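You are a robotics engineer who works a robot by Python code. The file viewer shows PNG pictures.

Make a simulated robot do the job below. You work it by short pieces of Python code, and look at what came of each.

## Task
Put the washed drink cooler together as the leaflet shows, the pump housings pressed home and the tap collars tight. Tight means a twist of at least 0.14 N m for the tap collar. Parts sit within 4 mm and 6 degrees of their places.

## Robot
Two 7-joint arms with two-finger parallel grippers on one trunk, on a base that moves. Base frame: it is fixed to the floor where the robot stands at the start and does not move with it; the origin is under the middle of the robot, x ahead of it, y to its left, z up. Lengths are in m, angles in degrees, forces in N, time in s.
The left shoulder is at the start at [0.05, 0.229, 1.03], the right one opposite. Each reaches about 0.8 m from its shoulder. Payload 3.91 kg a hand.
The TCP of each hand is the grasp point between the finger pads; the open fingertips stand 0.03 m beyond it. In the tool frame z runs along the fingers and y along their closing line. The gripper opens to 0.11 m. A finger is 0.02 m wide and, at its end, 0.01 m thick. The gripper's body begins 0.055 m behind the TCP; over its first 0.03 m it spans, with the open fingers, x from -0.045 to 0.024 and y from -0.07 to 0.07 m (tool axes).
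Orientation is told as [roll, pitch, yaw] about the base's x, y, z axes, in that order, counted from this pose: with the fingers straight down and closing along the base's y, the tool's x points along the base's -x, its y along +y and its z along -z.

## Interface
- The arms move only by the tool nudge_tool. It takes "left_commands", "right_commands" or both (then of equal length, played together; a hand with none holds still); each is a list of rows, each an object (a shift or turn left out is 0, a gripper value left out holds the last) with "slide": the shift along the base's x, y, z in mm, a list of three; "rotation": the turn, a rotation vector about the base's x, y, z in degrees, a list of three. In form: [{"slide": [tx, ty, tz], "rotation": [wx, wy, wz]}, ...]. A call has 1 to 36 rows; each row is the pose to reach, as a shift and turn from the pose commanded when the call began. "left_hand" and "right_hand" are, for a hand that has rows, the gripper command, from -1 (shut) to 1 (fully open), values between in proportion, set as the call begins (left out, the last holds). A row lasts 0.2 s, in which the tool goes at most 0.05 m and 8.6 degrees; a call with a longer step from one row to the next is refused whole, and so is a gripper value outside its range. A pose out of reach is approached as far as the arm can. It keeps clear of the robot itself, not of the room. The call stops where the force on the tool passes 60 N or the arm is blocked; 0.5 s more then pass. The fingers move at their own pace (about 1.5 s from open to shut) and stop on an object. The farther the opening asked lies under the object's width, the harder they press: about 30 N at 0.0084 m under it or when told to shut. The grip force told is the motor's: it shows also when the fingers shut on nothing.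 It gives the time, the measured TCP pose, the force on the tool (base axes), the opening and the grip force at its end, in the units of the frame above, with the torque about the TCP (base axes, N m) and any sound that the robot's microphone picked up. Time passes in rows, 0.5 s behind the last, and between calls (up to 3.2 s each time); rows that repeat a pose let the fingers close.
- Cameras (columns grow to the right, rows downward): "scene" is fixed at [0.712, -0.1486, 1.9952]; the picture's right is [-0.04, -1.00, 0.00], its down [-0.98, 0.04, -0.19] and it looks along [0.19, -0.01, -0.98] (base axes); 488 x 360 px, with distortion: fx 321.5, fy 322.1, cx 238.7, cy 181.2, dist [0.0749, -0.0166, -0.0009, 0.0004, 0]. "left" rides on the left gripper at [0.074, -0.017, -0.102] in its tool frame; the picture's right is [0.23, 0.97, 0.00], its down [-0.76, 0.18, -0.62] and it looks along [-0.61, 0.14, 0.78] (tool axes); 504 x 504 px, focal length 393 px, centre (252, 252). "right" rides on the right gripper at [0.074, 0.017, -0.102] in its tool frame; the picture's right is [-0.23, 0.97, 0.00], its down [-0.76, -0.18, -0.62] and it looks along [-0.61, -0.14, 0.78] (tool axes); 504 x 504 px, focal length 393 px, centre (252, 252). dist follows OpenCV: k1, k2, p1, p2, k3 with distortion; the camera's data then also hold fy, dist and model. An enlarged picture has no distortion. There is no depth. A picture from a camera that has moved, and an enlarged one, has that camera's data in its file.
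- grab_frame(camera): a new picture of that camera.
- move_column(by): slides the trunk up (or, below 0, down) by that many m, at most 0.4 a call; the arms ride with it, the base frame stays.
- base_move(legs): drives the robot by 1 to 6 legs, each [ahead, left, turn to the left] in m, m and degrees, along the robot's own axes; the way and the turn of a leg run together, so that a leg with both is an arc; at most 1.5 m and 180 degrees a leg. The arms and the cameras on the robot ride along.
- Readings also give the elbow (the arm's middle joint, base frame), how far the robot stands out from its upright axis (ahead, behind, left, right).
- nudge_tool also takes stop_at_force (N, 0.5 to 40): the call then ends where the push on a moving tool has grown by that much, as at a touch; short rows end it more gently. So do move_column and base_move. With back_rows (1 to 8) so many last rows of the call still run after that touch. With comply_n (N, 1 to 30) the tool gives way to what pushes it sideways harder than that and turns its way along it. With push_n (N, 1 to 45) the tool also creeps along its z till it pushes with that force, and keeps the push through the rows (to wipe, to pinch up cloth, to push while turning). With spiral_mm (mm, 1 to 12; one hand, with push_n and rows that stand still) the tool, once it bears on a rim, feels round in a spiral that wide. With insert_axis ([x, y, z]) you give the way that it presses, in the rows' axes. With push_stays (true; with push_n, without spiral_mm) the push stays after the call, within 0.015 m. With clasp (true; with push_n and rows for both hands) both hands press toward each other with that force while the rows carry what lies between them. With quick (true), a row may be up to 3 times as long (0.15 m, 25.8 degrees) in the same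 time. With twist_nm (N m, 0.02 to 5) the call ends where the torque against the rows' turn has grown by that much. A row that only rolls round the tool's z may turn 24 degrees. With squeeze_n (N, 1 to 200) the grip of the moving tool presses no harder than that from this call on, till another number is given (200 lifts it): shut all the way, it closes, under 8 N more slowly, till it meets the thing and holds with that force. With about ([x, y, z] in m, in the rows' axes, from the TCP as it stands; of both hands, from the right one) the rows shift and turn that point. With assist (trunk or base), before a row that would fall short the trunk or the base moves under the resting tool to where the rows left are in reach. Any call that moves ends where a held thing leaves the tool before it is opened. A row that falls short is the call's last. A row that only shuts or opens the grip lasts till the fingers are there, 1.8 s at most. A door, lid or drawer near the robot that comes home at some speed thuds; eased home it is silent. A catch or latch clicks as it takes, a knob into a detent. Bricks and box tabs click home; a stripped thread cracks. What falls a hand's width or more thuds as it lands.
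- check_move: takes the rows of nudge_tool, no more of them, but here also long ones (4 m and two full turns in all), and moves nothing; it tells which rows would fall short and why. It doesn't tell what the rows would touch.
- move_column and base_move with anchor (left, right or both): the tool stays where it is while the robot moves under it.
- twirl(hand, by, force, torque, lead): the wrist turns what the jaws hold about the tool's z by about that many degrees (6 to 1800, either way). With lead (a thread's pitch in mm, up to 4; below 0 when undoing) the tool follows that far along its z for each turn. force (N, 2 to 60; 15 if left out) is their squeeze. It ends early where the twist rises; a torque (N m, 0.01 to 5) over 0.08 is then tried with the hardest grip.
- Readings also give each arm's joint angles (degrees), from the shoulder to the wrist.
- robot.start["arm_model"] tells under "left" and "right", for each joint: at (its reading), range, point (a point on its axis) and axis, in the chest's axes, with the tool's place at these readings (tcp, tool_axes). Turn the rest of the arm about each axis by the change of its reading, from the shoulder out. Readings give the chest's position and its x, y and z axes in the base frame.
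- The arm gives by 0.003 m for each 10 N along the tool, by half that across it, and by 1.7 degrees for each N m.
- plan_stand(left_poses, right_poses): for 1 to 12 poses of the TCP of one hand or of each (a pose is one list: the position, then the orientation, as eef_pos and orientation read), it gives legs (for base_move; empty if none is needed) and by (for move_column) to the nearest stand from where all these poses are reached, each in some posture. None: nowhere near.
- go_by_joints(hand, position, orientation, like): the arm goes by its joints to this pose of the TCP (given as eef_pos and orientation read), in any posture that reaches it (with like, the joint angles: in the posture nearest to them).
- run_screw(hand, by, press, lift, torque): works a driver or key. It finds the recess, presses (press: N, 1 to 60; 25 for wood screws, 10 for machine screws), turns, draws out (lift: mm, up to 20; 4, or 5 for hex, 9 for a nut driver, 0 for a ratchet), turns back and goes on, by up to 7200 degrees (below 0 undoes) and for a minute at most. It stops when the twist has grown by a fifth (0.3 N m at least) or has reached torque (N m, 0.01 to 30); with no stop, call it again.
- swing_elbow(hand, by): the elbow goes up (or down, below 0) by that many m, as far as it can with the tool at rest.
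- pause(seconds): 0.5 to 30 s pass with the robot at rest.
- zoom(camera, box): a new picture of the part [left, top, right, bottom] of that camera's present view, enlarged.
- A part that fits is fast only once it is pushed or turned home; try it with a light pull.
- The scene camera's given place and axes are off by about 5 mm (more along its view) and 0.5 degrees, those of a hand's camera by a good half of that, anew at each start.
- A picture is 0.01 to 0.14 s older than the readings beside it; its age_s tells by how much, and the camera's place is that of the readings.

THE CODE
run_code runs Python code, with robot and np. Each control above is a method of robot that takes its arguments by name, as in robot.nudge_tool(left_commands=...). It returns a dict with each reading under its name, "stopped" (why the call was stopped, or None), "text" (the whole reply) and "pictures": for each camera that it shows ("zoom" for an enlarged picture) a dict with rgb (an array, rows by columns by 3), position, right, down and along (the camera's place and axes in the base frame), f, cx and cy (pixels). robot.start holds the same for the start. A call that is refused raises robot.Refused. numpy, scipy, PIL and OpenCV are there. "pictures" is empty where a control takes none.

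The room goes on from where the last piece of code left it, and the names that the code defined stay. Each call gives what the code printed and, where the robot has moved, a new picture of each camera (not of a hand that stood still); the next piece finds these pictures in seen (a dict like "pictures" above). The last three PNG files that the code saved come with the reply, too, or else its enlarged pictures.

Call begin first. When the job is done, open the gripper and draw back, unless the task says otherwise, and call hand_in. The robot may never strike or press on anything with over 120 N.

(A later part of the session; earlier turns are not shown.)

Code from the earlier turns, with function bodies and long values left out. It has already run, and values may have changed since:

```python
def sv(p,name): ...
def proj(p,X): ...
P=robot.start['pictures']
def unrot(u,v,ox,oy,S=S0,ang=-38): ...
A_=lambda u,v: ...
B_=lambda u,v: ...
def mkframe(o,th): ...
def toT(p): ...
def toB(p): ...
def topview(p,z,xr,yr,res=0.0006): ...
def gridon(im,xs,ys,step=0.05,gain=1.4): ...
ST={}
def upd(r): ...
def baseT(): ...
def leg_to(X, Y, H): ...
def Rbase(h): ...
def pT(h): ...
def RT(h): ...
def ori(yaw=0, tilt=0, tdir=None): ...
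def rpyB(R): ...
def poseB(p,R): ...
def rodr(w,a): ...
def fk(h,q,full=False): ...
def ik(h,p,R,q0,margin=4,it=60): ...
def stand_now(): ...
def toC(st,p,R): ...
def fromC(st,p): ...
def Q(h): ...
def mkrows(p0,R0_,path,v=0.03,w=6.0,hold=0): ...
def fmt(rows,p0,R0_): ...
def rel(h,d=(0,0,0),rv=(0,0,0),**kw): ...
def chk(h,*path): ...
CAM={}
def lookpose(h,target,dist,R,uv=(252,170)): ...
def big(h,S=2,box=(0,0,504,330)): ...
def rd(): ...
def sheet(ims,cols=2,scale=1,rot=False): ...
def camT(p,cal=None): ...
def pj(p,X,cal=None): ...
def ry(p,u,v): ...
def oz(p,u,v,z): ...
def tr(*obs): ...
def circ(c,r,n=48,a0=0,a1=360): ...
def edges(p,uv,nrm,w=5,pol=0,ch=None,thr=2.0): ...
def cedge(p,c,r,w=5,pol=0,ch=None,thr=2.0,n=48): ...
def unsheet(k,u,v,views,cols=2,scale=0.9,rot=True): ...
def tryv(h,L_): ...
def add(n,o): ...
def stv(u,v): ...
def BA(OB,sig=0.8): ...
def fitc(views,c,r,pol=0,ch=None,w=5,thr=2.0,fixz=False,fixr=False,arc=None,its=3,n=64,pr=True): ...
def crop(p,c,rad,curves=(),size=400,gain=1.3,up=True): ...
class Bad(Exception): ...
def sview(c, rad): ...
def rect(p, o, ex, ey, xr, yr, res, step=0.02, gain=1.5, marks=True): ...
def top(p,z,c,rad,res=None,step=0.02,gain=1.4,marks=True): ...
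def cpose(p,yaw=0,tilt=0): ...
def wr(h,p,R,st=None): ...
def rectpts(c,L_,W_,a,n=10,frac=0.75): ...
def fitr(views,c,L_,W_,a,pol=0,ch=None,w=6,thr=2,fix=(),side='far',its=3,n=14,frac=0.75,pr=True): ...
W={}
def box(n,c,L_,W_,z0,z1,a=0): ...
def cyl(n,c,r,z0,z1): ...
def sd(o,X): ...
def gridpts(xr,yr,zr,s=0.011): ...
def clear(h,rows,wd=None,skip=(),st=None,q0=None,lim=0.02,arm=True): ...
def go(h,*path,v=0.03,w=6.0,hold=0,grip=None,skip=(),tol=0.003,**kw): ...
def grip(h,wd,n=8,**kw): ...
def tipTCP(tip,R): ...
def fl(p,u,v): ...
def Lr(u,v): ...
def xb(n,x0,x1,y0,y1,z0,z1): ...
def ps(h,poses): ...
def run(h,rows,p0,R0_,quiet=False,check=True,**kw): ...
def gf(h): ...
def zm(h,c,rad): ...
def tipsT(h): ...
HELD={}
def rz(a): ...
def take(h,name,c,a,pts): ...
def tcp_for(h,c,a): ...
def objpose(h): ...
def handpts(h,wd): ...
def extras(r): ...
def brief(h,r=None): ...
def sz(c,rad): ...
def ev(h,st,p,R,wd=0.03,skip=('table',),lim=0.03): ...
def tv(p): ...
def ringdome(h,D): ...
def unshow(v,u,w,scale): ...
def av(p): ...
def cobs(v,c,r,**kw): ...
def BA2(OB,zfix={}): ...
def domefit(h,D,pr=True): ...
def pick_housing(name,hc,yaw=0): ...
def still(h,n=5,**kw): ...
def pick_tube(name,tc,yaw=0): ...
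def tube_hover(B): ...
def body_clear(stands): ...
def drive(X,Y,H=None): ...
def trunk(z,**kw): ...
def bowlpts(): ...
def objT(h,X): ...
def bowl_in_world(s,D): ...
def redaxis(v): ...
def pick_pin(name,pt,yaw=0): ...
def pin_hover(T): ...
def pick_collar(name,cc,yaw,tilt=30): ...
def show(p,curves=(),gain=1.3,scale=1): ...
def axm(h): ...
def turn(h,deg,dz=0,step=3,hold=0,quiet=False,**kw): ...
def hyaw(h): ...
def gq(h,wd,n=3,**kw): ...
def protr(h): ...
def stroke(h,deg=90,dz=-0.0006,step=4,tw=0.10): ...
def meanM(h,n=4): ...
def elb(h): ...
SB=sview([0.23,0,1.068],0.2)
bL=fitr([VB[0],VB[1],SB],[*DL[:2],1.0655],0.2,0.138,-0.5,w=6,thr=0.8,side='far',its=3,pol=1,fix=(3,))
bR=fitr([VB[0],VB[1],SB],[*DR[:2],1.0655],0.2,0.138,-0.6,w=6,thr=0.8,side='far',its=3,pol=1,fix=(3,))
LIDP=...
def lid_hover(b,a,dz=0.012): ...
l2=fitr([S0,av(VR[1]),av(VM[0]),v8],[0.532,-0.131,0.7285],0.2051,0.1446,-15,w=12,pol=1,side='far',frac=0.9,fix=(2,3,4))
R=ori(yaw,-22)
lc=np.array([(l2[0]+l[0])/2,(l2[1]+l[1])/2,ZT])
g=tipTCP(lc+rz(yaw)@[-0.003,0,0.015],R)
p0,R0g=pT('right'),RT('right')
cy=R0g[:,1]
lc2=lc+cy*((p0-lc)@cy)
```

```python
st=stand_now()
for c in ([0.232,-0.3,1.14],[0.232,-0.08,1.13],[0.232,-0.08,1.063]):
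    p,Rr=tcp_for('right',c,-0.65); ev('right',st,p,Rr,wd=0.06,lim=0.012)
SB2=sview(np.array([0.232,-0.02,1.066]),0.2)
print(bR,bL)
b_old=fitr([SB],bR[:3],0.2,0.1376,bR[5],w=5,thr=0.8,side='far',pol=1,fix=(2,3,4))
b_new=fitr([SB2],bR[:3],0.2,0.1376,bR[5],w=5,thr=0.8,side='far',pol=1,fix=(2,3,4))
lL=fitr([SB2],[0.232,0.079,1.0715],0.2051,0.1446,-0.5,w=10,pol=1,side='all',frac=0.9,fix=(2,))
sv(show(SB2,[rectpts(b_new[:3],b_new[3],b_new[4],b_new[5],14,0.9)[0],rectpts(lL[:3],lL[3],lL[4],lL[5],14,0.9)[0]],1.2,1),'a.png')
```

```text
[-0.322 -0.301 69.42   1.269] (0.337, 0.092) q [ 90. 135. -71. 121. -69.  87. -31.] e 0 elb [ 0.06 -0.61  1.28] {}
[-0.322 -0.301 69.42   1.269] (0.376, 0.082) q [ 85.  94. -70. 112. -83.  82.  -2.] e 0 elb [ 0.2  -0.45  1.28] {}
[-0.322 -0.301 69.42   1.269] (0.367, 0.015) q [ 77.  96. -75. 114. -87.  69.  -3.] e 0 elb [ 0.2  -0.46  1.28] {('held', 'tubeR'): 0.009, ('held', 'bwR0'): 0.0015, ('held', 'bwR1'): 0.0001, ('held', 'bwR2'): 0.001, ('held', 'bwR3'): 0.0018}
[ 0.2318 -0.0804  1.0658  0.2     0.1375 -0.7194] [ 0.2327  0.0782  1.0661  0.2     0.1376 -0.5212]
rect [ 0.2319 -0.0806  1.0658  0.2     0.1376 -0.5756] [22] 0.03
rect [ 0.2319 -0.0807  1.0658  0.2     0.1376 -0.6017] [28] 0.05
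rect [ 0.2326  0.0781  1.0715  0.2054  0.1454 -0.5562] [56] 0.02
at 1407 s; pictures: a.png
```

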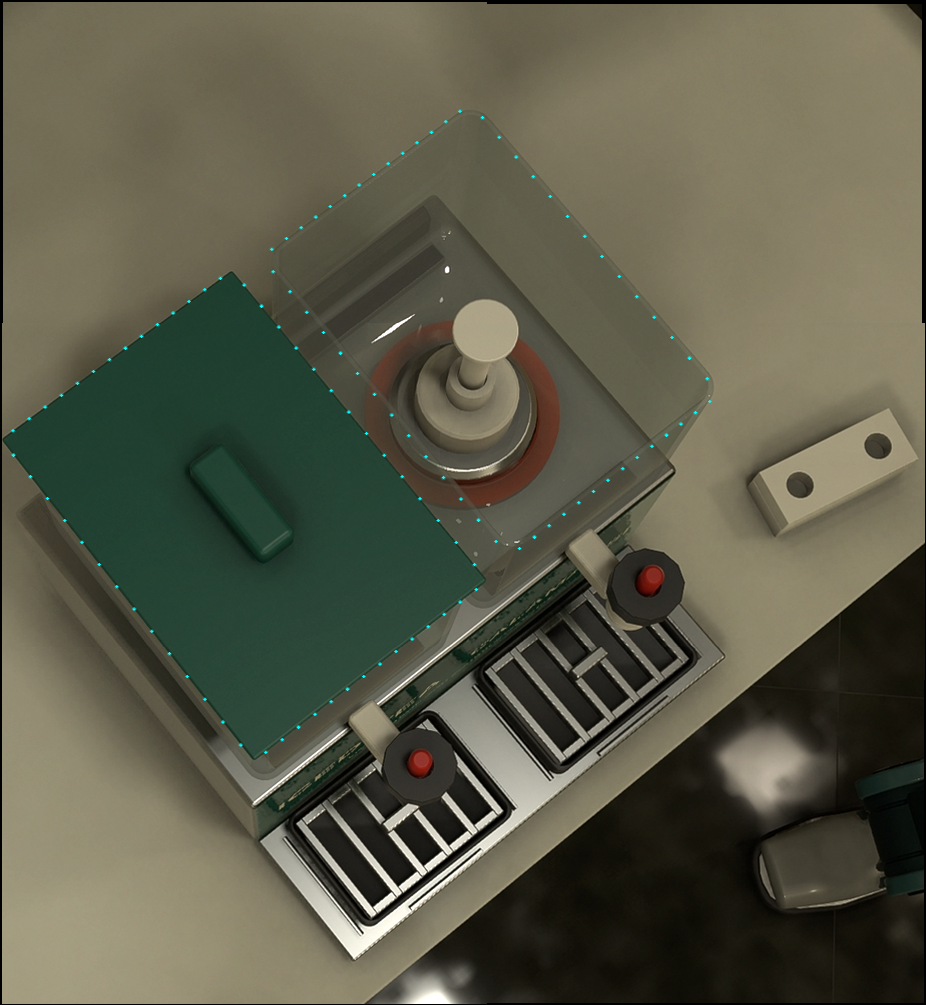

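```python
bT=np.array([0.2321,-0.0806]); aT=-0.6
def lidfit(h,b,z):
    oc,Ro=objpose(h); S=sview(oc,0.15); aa=np.degrees(np.arctan2(Ro[1,0],Ro[0,0])); print('obj',oc,aa, 'tilt',np.degrees(Ro[:2,2]))
    l=fitr([S],[oc[0],oc[1],z+0.0085],0.2051,0.1446,aa,w=10,pol=1,side='all',frac=0.9,fix=(2,))
    sv(show(S,[rectpts(l[:3],l[3],l[4],l[5],14,0.9)[0]],1.2),'a.png'); return l
go('right',tcp_for('right',[0.27,-0.22,1.14],-4),tcp_for('right',[*bT,1.13],aT),v=0.025,hold=1); elb('right')
go('right',tcp_for('right',[*bT,1.066+0.014],aT),v=0.01,hold=3,stop_at_force=4); elb('right')
lf=lidfit('right',bT,objpose('right')[0][2])
```

```text
right p=[ 0.2322 -0.0883  1.1747] F=[-0.1 -0.7 -1.1] M=[-0.    0.01 -0.01] w=0.0593 g=29.8  
   elbow [ 0.197 -0.447  1.284] arm axis to bwR3 0.278 [ 67.5  94.8 -53.2 111.6 -82.2  80.8  -1.9]
right p=[ 0.2319 -0.0865  1.1239] F=[ 0.   0.2 -1.8] M=[-0.04  0.02 -0.02] w=0.0593 g=30.2  
   elbow [ 0.194 -0.456  1.286] arm axis to bwR3 0.233 [ 62.5  96.4 -58.6 113.1 -84.5  71.3  -2.7]
obj [ 0.2318 -0.0794  1.0796] -0.8223640411950291 tilt [0.0984 0.3987]
rect [ 0.2326 -0.0805  1.0881  0.206   0.1463 -0.5522] [48] 0.01
at 1413 s; pictures: scene, right, a.png
```

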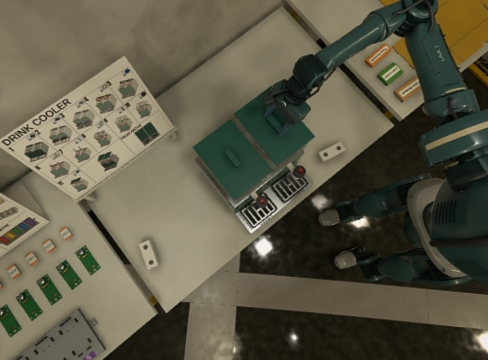

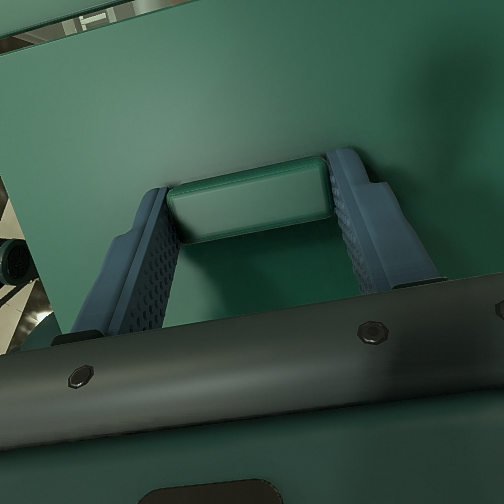

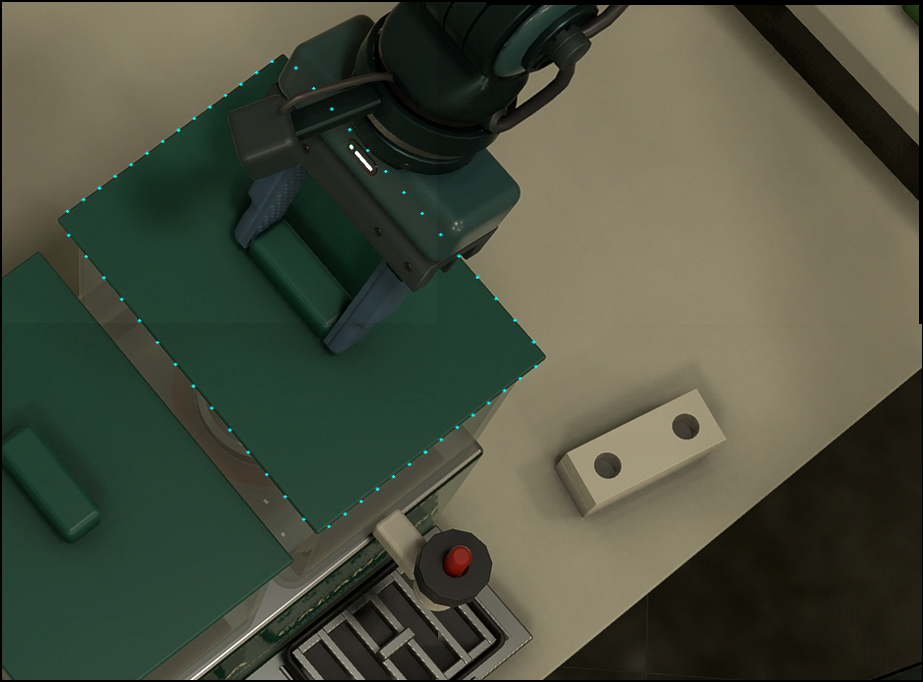

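```python
print(toT(P['scene']['position']))
rel('right',(-0.0003,0,-0.009),v=0.003,hold=3,stop_at_force=4,skip='all')
lf=lidfit('right',bT,objpose('right')[0][2])
S=sview(objpose('right')[0],0.15)
lf2=fitr([S],lf[:3],0.2054,0.1454,lf[5],w=6,pol=1,side='all',frac=0.9,fix=(3,4))
```

```text
[0.0227 0.2209 1.9952]
right p=[ 0.2315 -0.0873  1.1169] F=[ 0.3 -0.  -1.7] M=[-0.04 -0.05  0.03] w=0.0593 g=30.1  
obj [ 0.2313 -0.0801  1.0726] -0.8222023246959855 tilt [0.097  0.2987]
rect [ 0.2323 -0.0802  1.0811  0.2057  0.1461 -0.5842] [48] 0.0
rect [ 0.2319 -0.0796  1.0827  0.2054  0.1454 -0.5398] [48] 0.05
at 1414 s; pictures: scene, right, a.png
```

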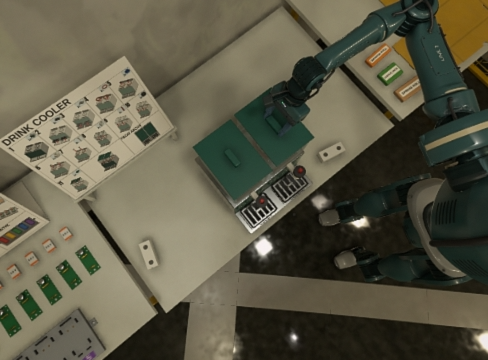

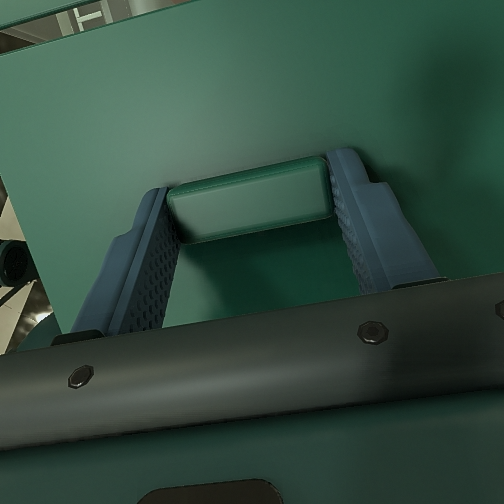

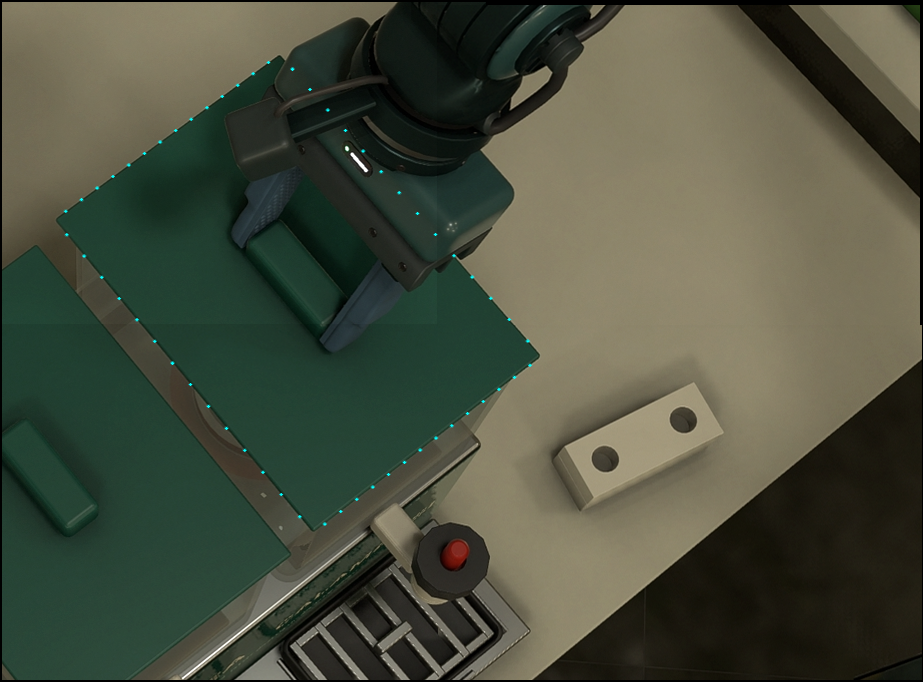

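```python
rel('right',(0,-0.0004,-0.013),v=0.0015,hold=2,stop_at_force=4,skip='all')
print(ST.get('stopped'))
lf=lidfit('right',bT,objpose('right')[0][2])
r=upd(robot.pause(seconds=1)); brief('right')
```

```text
right p=[ 0.2325 -0.0888  1.1036] F=[-0.1  0.4  1.5] M=[ 0.17 -0.04  0.05] w=0.0595 g=29.4  
None
obj [ 0.2325 -0.0814  1.0593] -0.7956658222412745 tilt [-0.0929  0.0011]
rect [ 0.2329 -0.081   1.0678  0.2061  0.1461 -0.5997] [47] 0.02
right p=[ 0.2324 -0.0888  1.1036] F=[ 0.  -0.1  2.2] M=[ 0.07 -0.08  0.  ] w=0.0595 g=29.0
at 1418 s; pictures: scene, right, a.png
```

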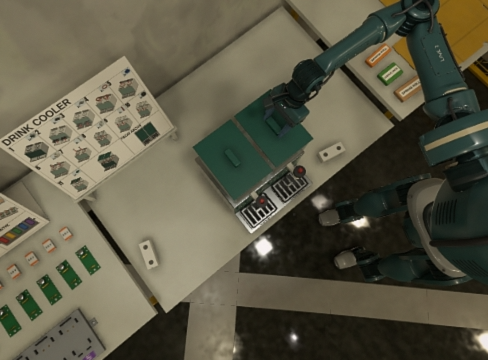

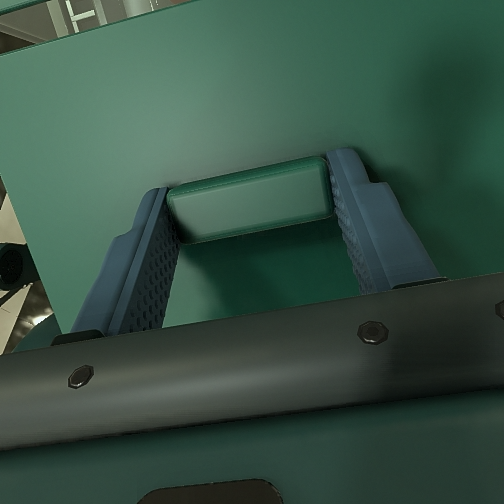

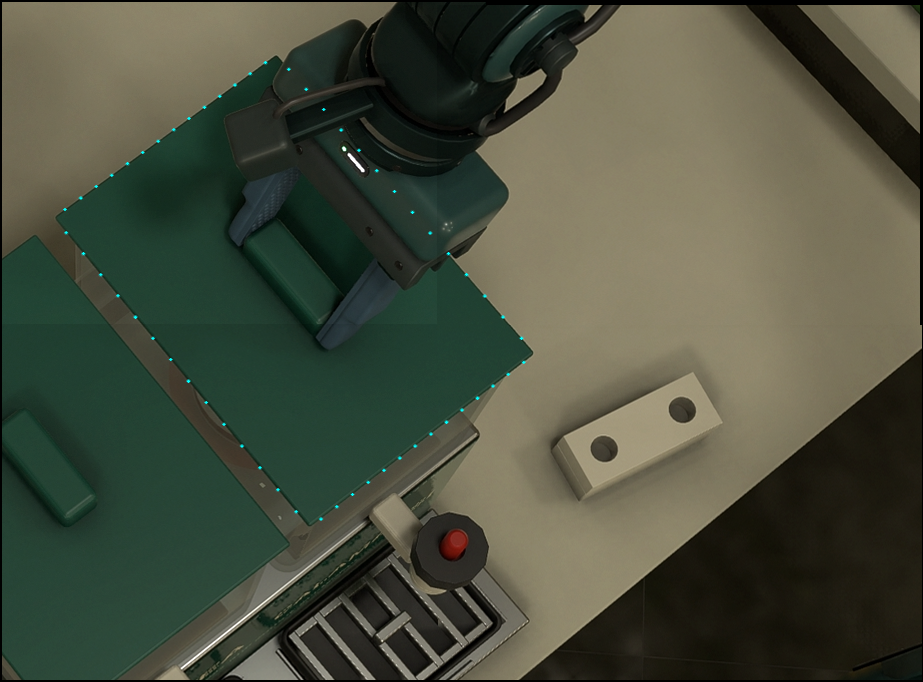

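```python
grip('right',0.064,n=5); grip('right',0.082,n=5)
HELD.pop('right')
rel('right',(0,0,0.03),v=0.008,stop_at_force=3,skip='all')
print(W['lidL'],W['lidhL'])
W['lidR']=(W['lidL'][0],np.array([0.2322,-0.0805,W['lidL'][1][2]]),W['lidL'][2],W['lidL'][3])
W['lidhR']=(W['lidhL'][0],np.array([0.2322,-0.0805,W['lidhL'][1][2]]),W['lidhL'][2],W['lidhL'][3])
rel('right',(0,0,0.04),v=0.02,skip=('lidhR','lidR'))
rel('right',(0,-0.24,0.0),v=0.03,hold=2); elb('right')
S=sview(np.array([0.2,0.0,1.066]),0.22)
a=fitr([S],[0.2326,0.078,1.0715],0.2054,0.1454,-0.5,w=8,pol=1,side='all',frac=0.9,fix=(2,))
b=fitr([S],[0.232,-0.080,1.0715],0.2054,0.1454,-0.5,w=8,pol=1,side='all',frac=0.9,fix=(2,))
sv(show(S,[],1.2),'a.png')
```

```text
right p=[ 0.2321 -0.0891  1.1032] F=[-0.   0.1  2.5] M=[0.01 0.   0.01] w=0.0647 g=0.6  
right p=[ 0.2306 -0.0881  1.1041] F=[-1.3  0.   2.9] M=[-0.01 -0.05  0.  ] w=0.0813 g=0.0  
right p=[ 0.2322 -0.0889  1.1333] F=[-0.1  0.6  0.4] M=[-0.02  0.   -0.05] w=0.0812 g=0.0  
('b', array([0.2321, 0.0791, 1.0665]), array([0.103 , 0.073 , 0.0065]), array([[1., 0., 0.],
       [0., 1., 0.],
       [0., 0., 1.]])) ('b', array([0.2321, 0.0791, 1.075 ]), array([0.03 , 0.011, 0.015]), array([[1., 0., 0.],
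       [0., 1., 0.],
       [0., 0., 1.]]))
right p=[ 0.2323 -0.0885  1.1736] F=[ 1.1 -0.3  0.8] M=[-0.01  0.02  0.03] w=0.0812 g=0.0  
right p=[ 0.2312 -0.3276  1.1731] F=[-0.3 -0.3  0.1] M=[-0.03 -0.02  0.02] w=0.0812 g=0.0  
   elbow [ 0.031 -0.617  1.316] arm axis to lidR 0.343 [ 79.6 140.3 -71.6 120.2 -63.5  79.1 -38.8]
rect [ 0.2325  0.0781  1.0715  0.2054  0.1454 -0.5507] [56] 0.03
rect [ 0.2336 -0.0798  1.0715  0.2053  0.1456 -0.4951] [56] 0.02
at 1426 s; pictures: scene, right, a.png
```

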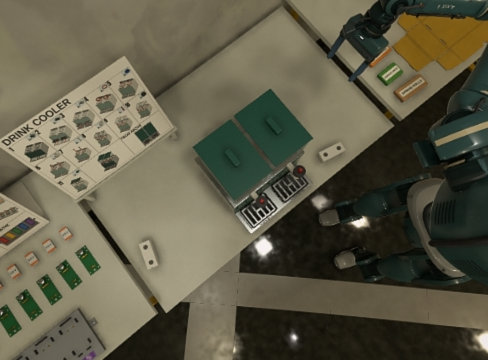

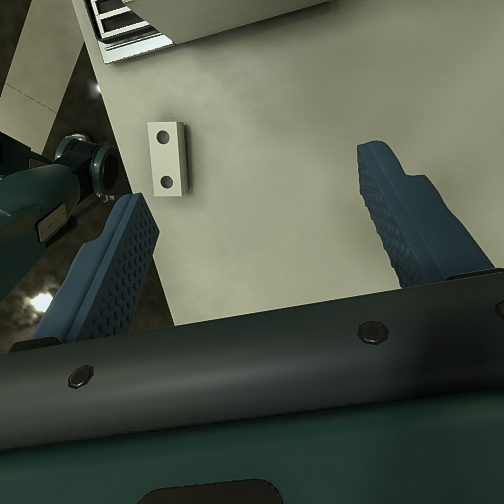

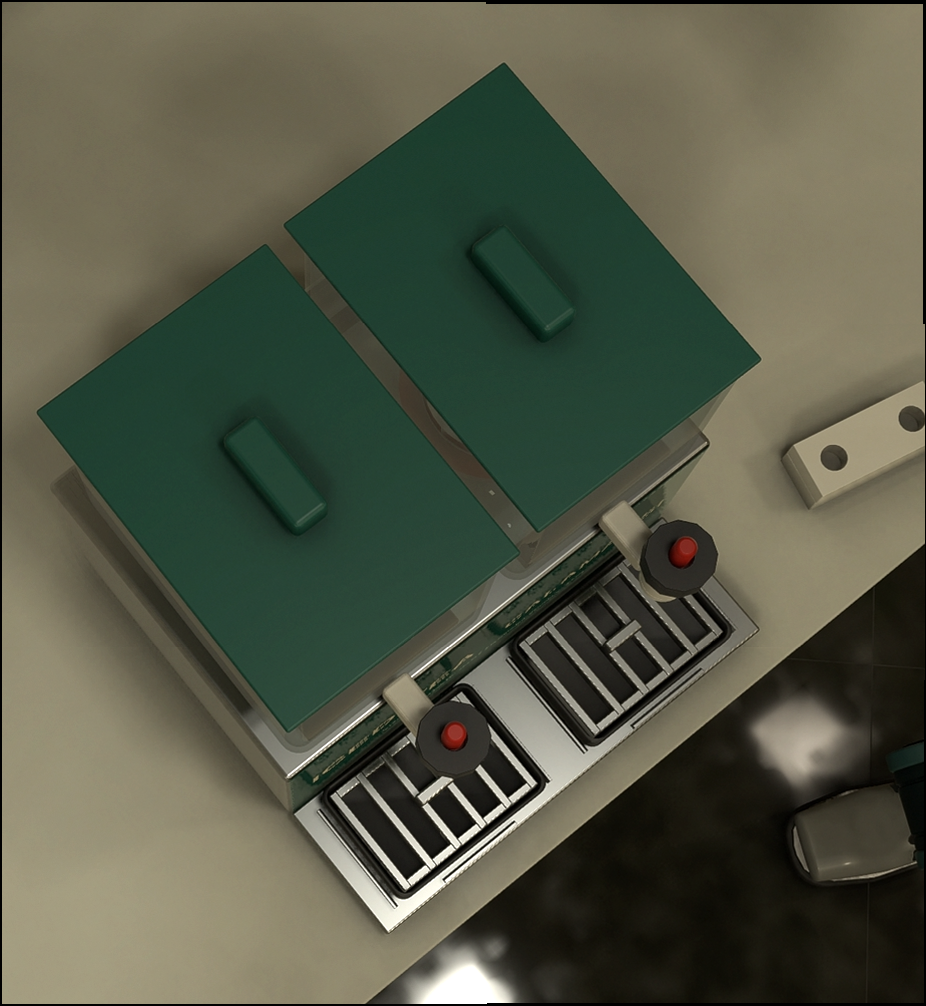

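```python
print(toT([0,0,0]), pT('left'), Q('left'), np.round(RT('left'),2))
for k in ('fence','lshelf','nbL','nbR','nbRstuff','shelf','wall'): print(k,W[k][1:3])
st=(-0.50,-0.25,15,1.20)
for p,Rr in [([-0.06,-0.03,1.02],ori(0,70)),([-0.06,-0.12,1.03],ori(15,70)),([-0.05,0.1,1.03],ori(-10,70))]:
    ev('left',st,np.array(p),Rr,wd=0.08); print(np.round(Rr@CAM['left'][1][:,2],2), p+Rr@CAM['left'][0])
```

```text
[-0.4634  0.762   0.    ] [-0.7742 -0.0024  1.1557] [ 83.5 138.1 -71.5 125.  102.1 -98.7  48.6] [[ 0.63 -0.77 -0.  ]
 [-0.77 -0.63 -0.  ]
 [ 0.    0.   -1.  ]]
fence (array([ 0.339 , -0.0015,  0.9175]), array([0.007 , 0.145 , 0.0175]))
lshelf (array([0.605 , 0.3535, 0.8755]), array([0.115 , 0.2215, 0.0105]))
nbL (array([0.365 , 1.193 , 0.7575]), array([0.355 , 0.607 , 0.0575]))
nbR (array([ 0.37, -1.19,  0.75]), array([0.36, 0.6 , 0.05]))
nbRstuff (array([ 0.3 , -0.85,  0.82]), array([0.275, 0.2  , 0.02 ]))
shelf (array([ 0.077 , -0.0015,  0.732 ]), array([0.05, 0.16, 0.01]))
wall (array([0.83, 0.  , 1.25]), array([0.1 , 2.  , 1.25]))
[-0.5  -0.25 15.    1.2 ] (0.296, -0.115) q [ 70.  46. -94. 130.  -3. -69.  88.] e 0 elb [-0.36  0.24  1.12] {}
[0.94 0.14 0.3 ] [-0.1812 -0.047   0.9853]
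[-0.5  -0.25 15.    1.2 ] (0.333, -0.105) q [  83.   16. -106.  121.    9. -102.  107.] e 0 elb [-0.24  0.13  1.16] {}
[0.87 0.38 0.3 ] [-0.1726 -0.1678  0.9953]
[-0.5  -0.25 15.    1.2 ] (0.337, -0.105) q [ 62.  70. -79. 120.  12. -27.  69.] e 0 elb [-0.48  0.29  1.14] {}
[ 0.95 -0.02  0.3 ] [-0.1723  0.1043  0.9953]
at 1426 s; pictures: none, as the robot has not moved
```

```python
drive(-0.50,-0.25); drive(-0.50,-0.25,15); print(stand_now(),pT('left'),pT('right'))
Rv=ori(0,48); pc=np.array([-0.14,0.0,1.062]); pv=pc-Rv@CAM['left'][0]; print(pv)
ev('left',stand_now(),pv,Rv,wd=0.08)
go('left',(np.array([-0.28,0.22,1.12]),ori(30,20)),(pv,Rv),hold=3); elb('left')
z=zm('left',[0.14,0.0,1.05],0.17); sv(show(z,[],1.4,2),'a.png')
```

```text
stand [-0.497 -0.249 69.32   1.266]
stand [-0.498 -0.248 15.02   1.268]
(np.float64(-0.4979488013710809), np.float64(-0.24751422640424542), np.float64(15.019992855214888), 1.2677) [-0.5198  0.2911  1.1579] [-0.197  -0.7151  1.1716]
[-0.0147  0.017   1.0487]
[-0.498 -0.248 15.02   1.268] (0.366, -0.092) q [ 78.  46. -93. 114.  33. -59.  70.] e 0 elb [-0.35  0.25  1.22] {}
left p=[-0.0144  0.0161  1.0471] F=[ 0.6 -0.3  0.2] M=[-0.    0.03  0.02] w=0.1101 g=0.0  
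   elbow [-0.356  0.243  1.188] arm axis to pinTL 0.298 [ 71.   45.9 -84.3 114.   32.5 -61.9  64.5]
at 1436 s; pictures: scene, right, left, a.png
```

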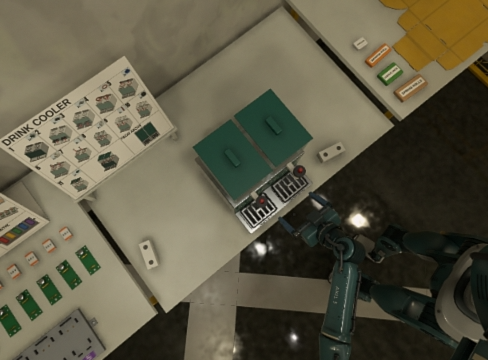

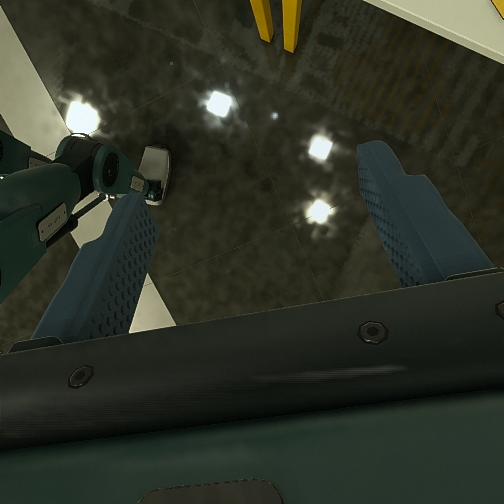

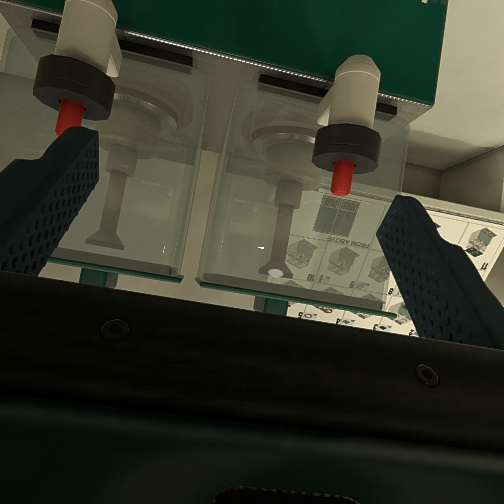

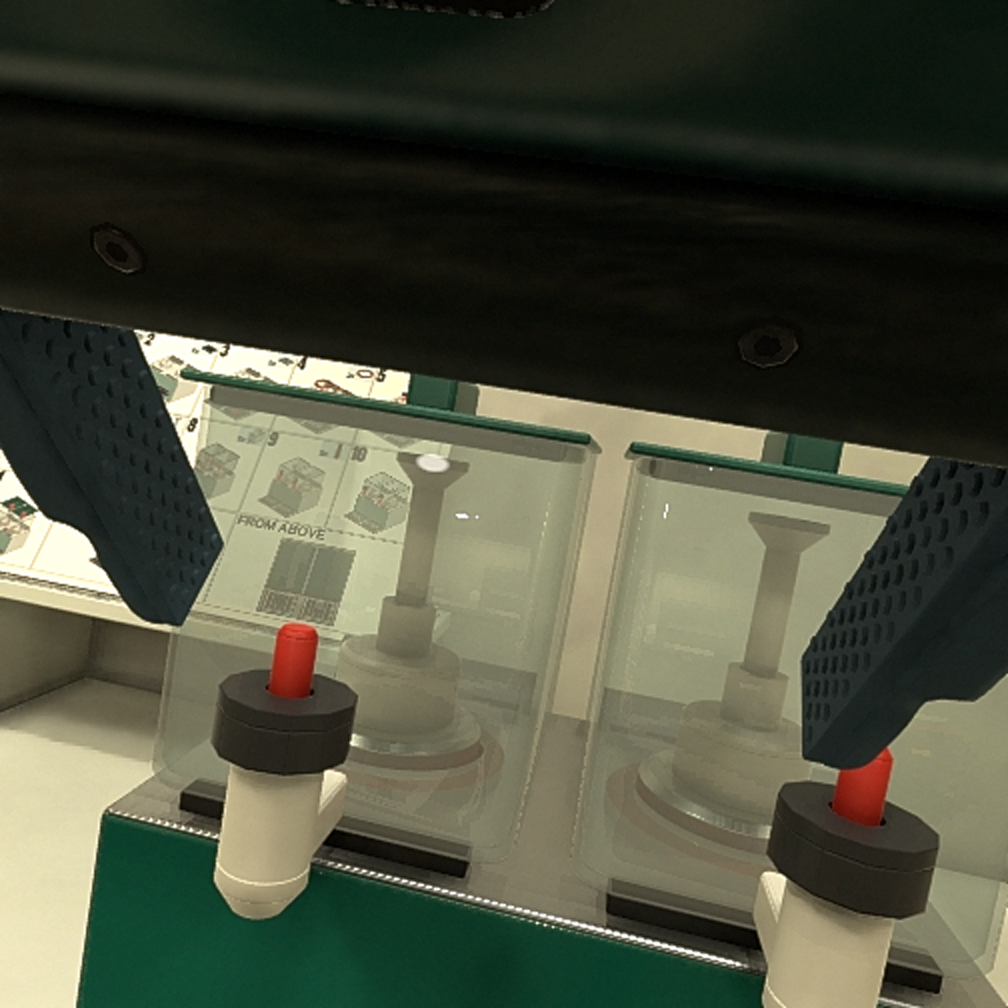

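```python
Rv=ori(-16,58); pc=np.array([-0.20,0.0,1.066]); pv=pc-Rv@CAM['left'][0]
ev('left',stand_now(),pv,Rv,wd=0.11)
go('left',(pv,Rv),hold=3); elb('left')
z=zm('left',[0.14,-0.075,1.06],0.10); sv(show(z,[],1.4,2),'a.png')
z=zm('left',[0.14,0.0,1.0],0.19); sv(show(z,[],1.4,2),'b.png')
```

```text
[-0.498 -0.247 15.02   1.263] (0.296, -0.088) q [ 71.  56. -88. 130.  23. -49.  64.] e 0 elb [-0.4   0.27  1.2 ] {}
left p=[-0.0755 -0.0189  1.075 ] F=[-0.5 -0.2 -0. ] M=[ 0.01  0.   -0.03] w=0.1101 g=0.1  
   elbow [-0.408  0.271  1.195] arm axis to colL 0.358 [ 67.6  56.8 -84.6 129.4  23.9 -48.6  61.2]
at 1437 s; pictures: scene, left, a.png, b.png
```

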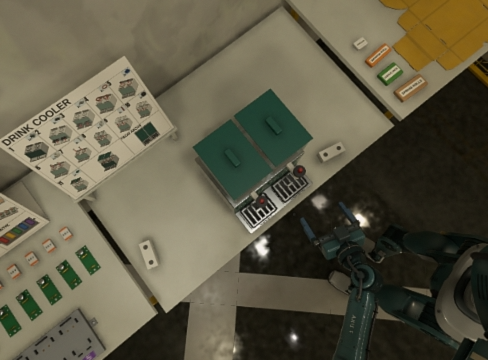

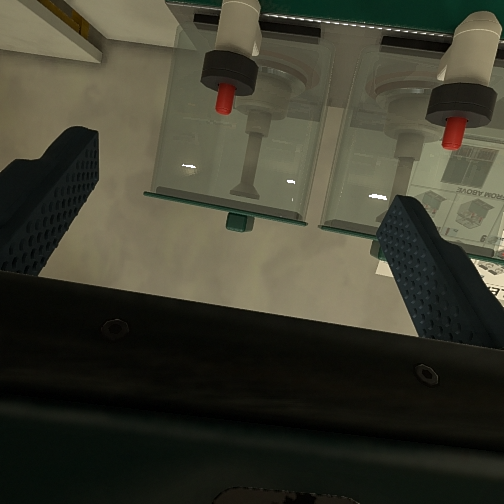

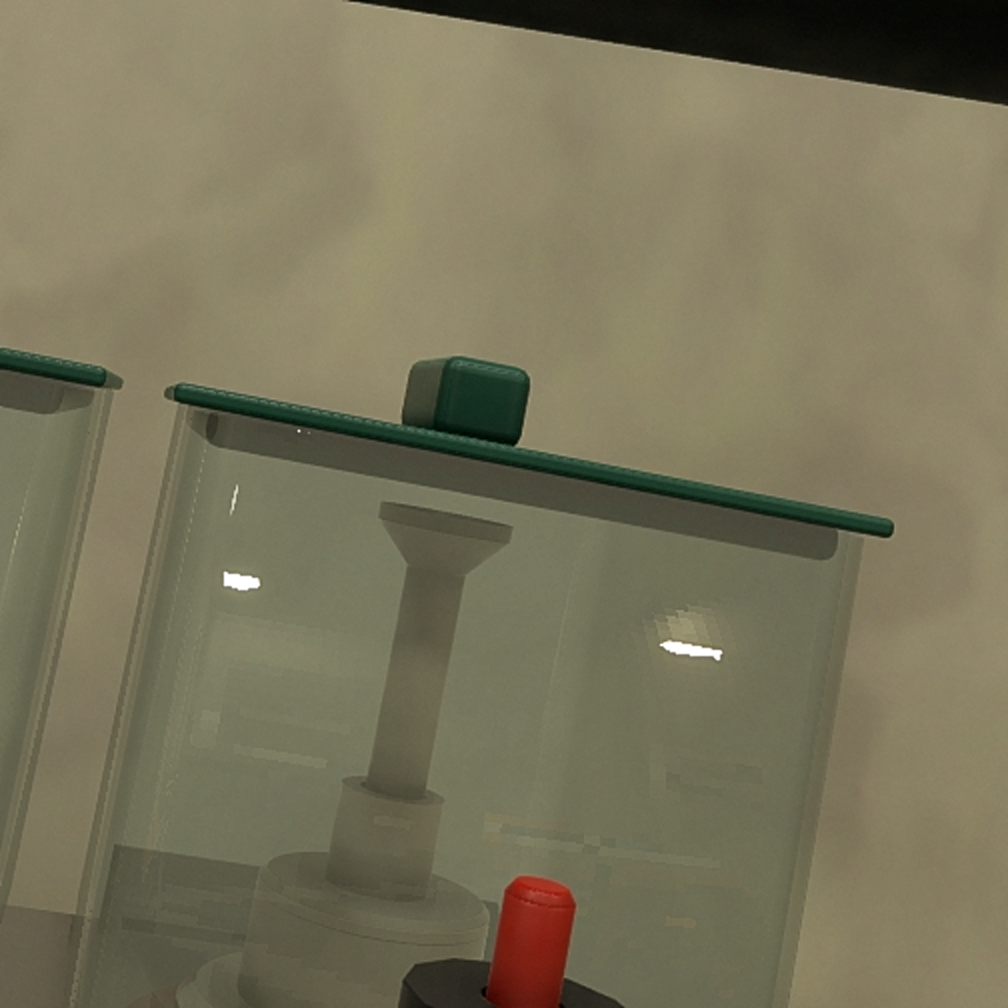

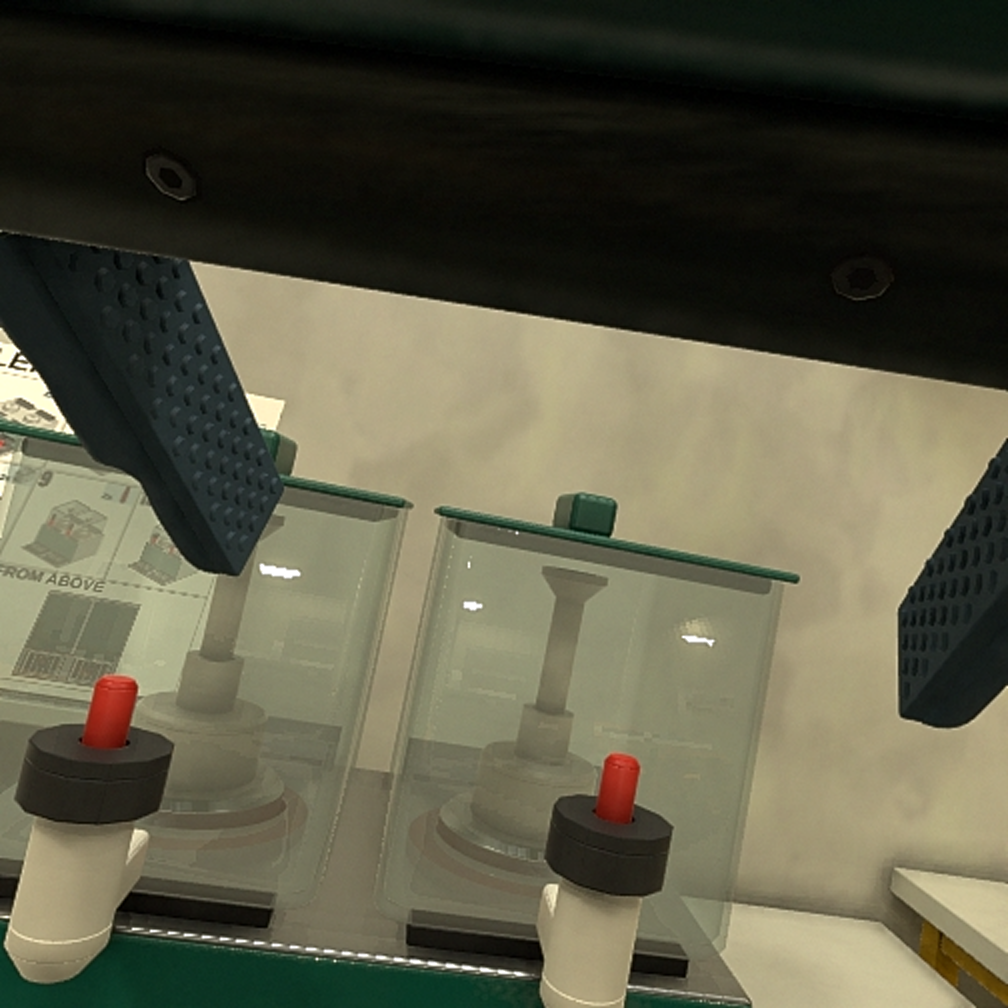

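```python
go('left',(np.array([-0.22,0.18,1.12]),ori(15,25)),hold=2); grip('right',0.11,n=5)
from PIL import Image
a=robot.start['pictures']['scene']['rgb']; b=robot.grab_frame(camera='scene')['pictures']['scene']['rgb']
im=Image.fromarray(np.concatenate([a,b],0)); im=im.resize((im.width*2,im.height*2),Image.LANCZOS); im.save('a.png')
S=sview(np.array([0.12,0.0,0.85]),0.25); sv(show(S,[],1.2),'b.png')
S=sview(np.array([0.62,0.35,0.93]),0.25); sv(show(S,[],1.0),'c.png')
print(pT('left'),pT('right'),ST['left_gripper_width'],ST['right_gripper_width'])
```

```text
left p=[-0.2207  0.1812  1.1205] F=[0.  0.7 0.2] M=[-0.01 -0.01  0.  ] w=0.1101 g=0.0  
right p=[-0.197  -0.7153  1.1715] F=[ 0.1  0.2 -0.2] M=[-0.    0.03  0.  ] w=0.1103 g=0.0  
[-0.2207  0.181   1.1204] [-0.197  -0.7153  1.1715] 0.1101 0.1103
at 1441 s; pictures: scene, right, left, a.png, b.png, c.png
```

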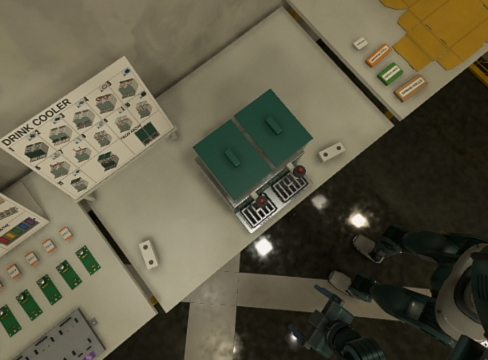

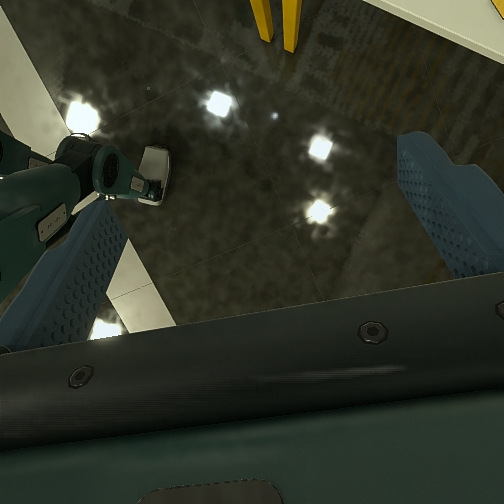

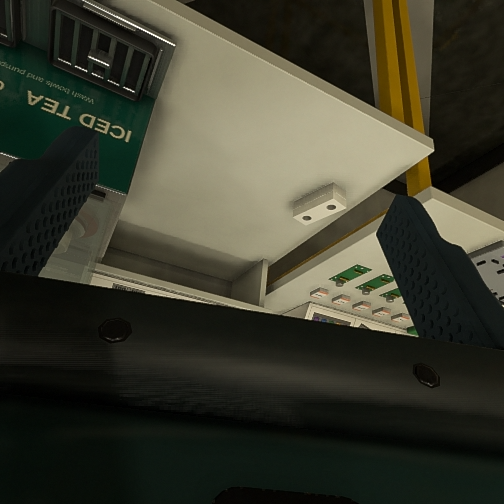

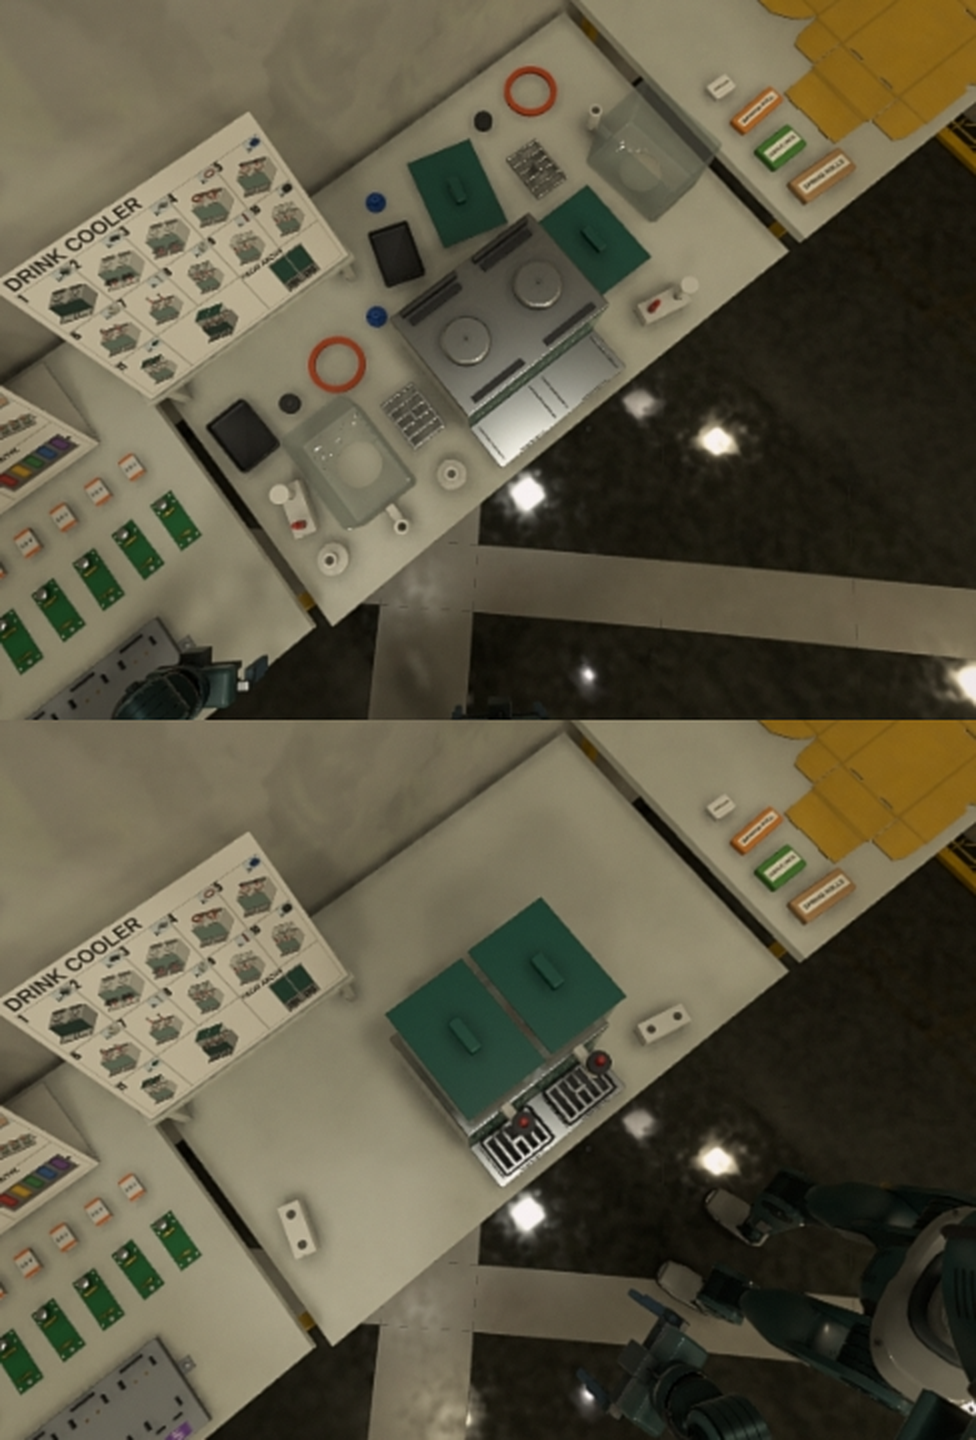

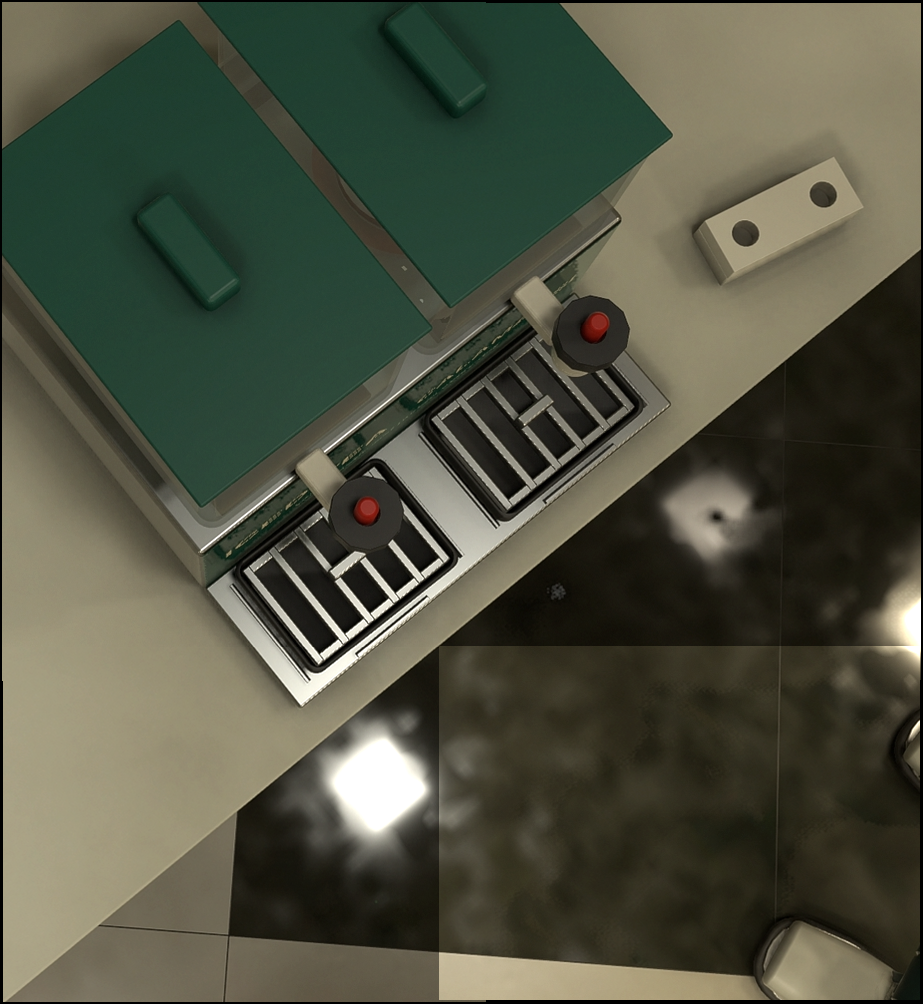

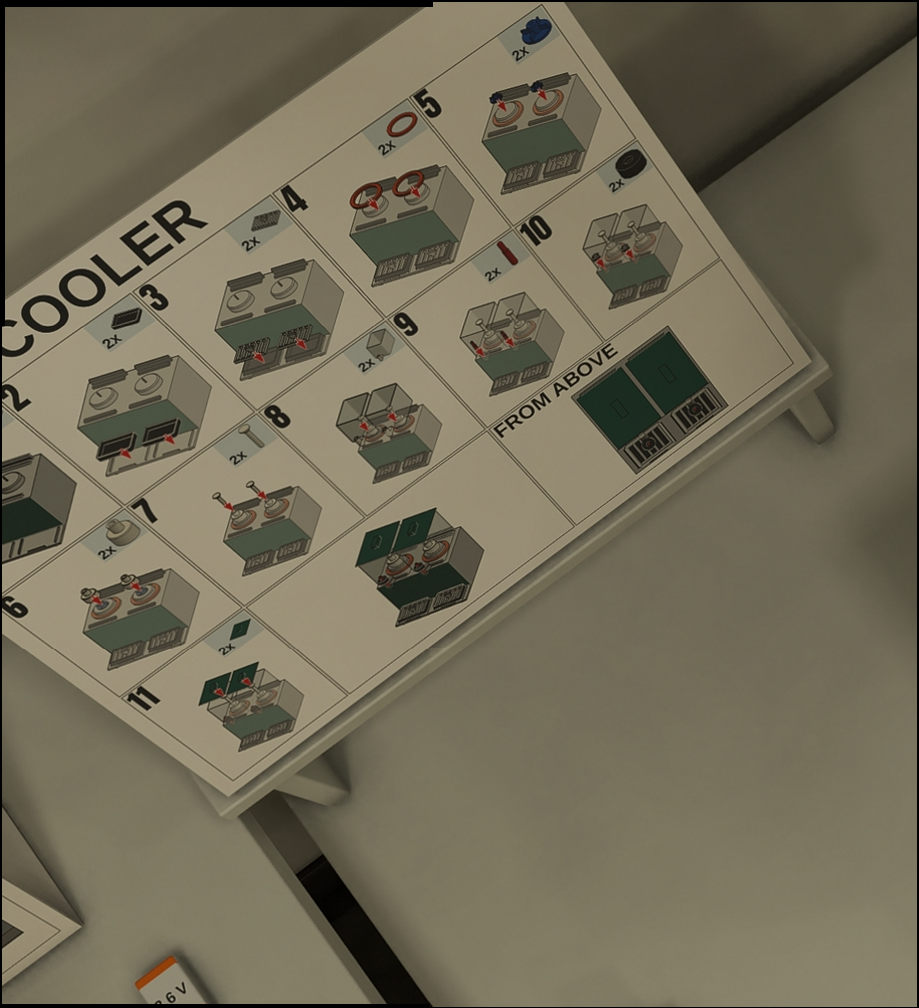

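Request:
hand_in()

```text
Handed in.
```

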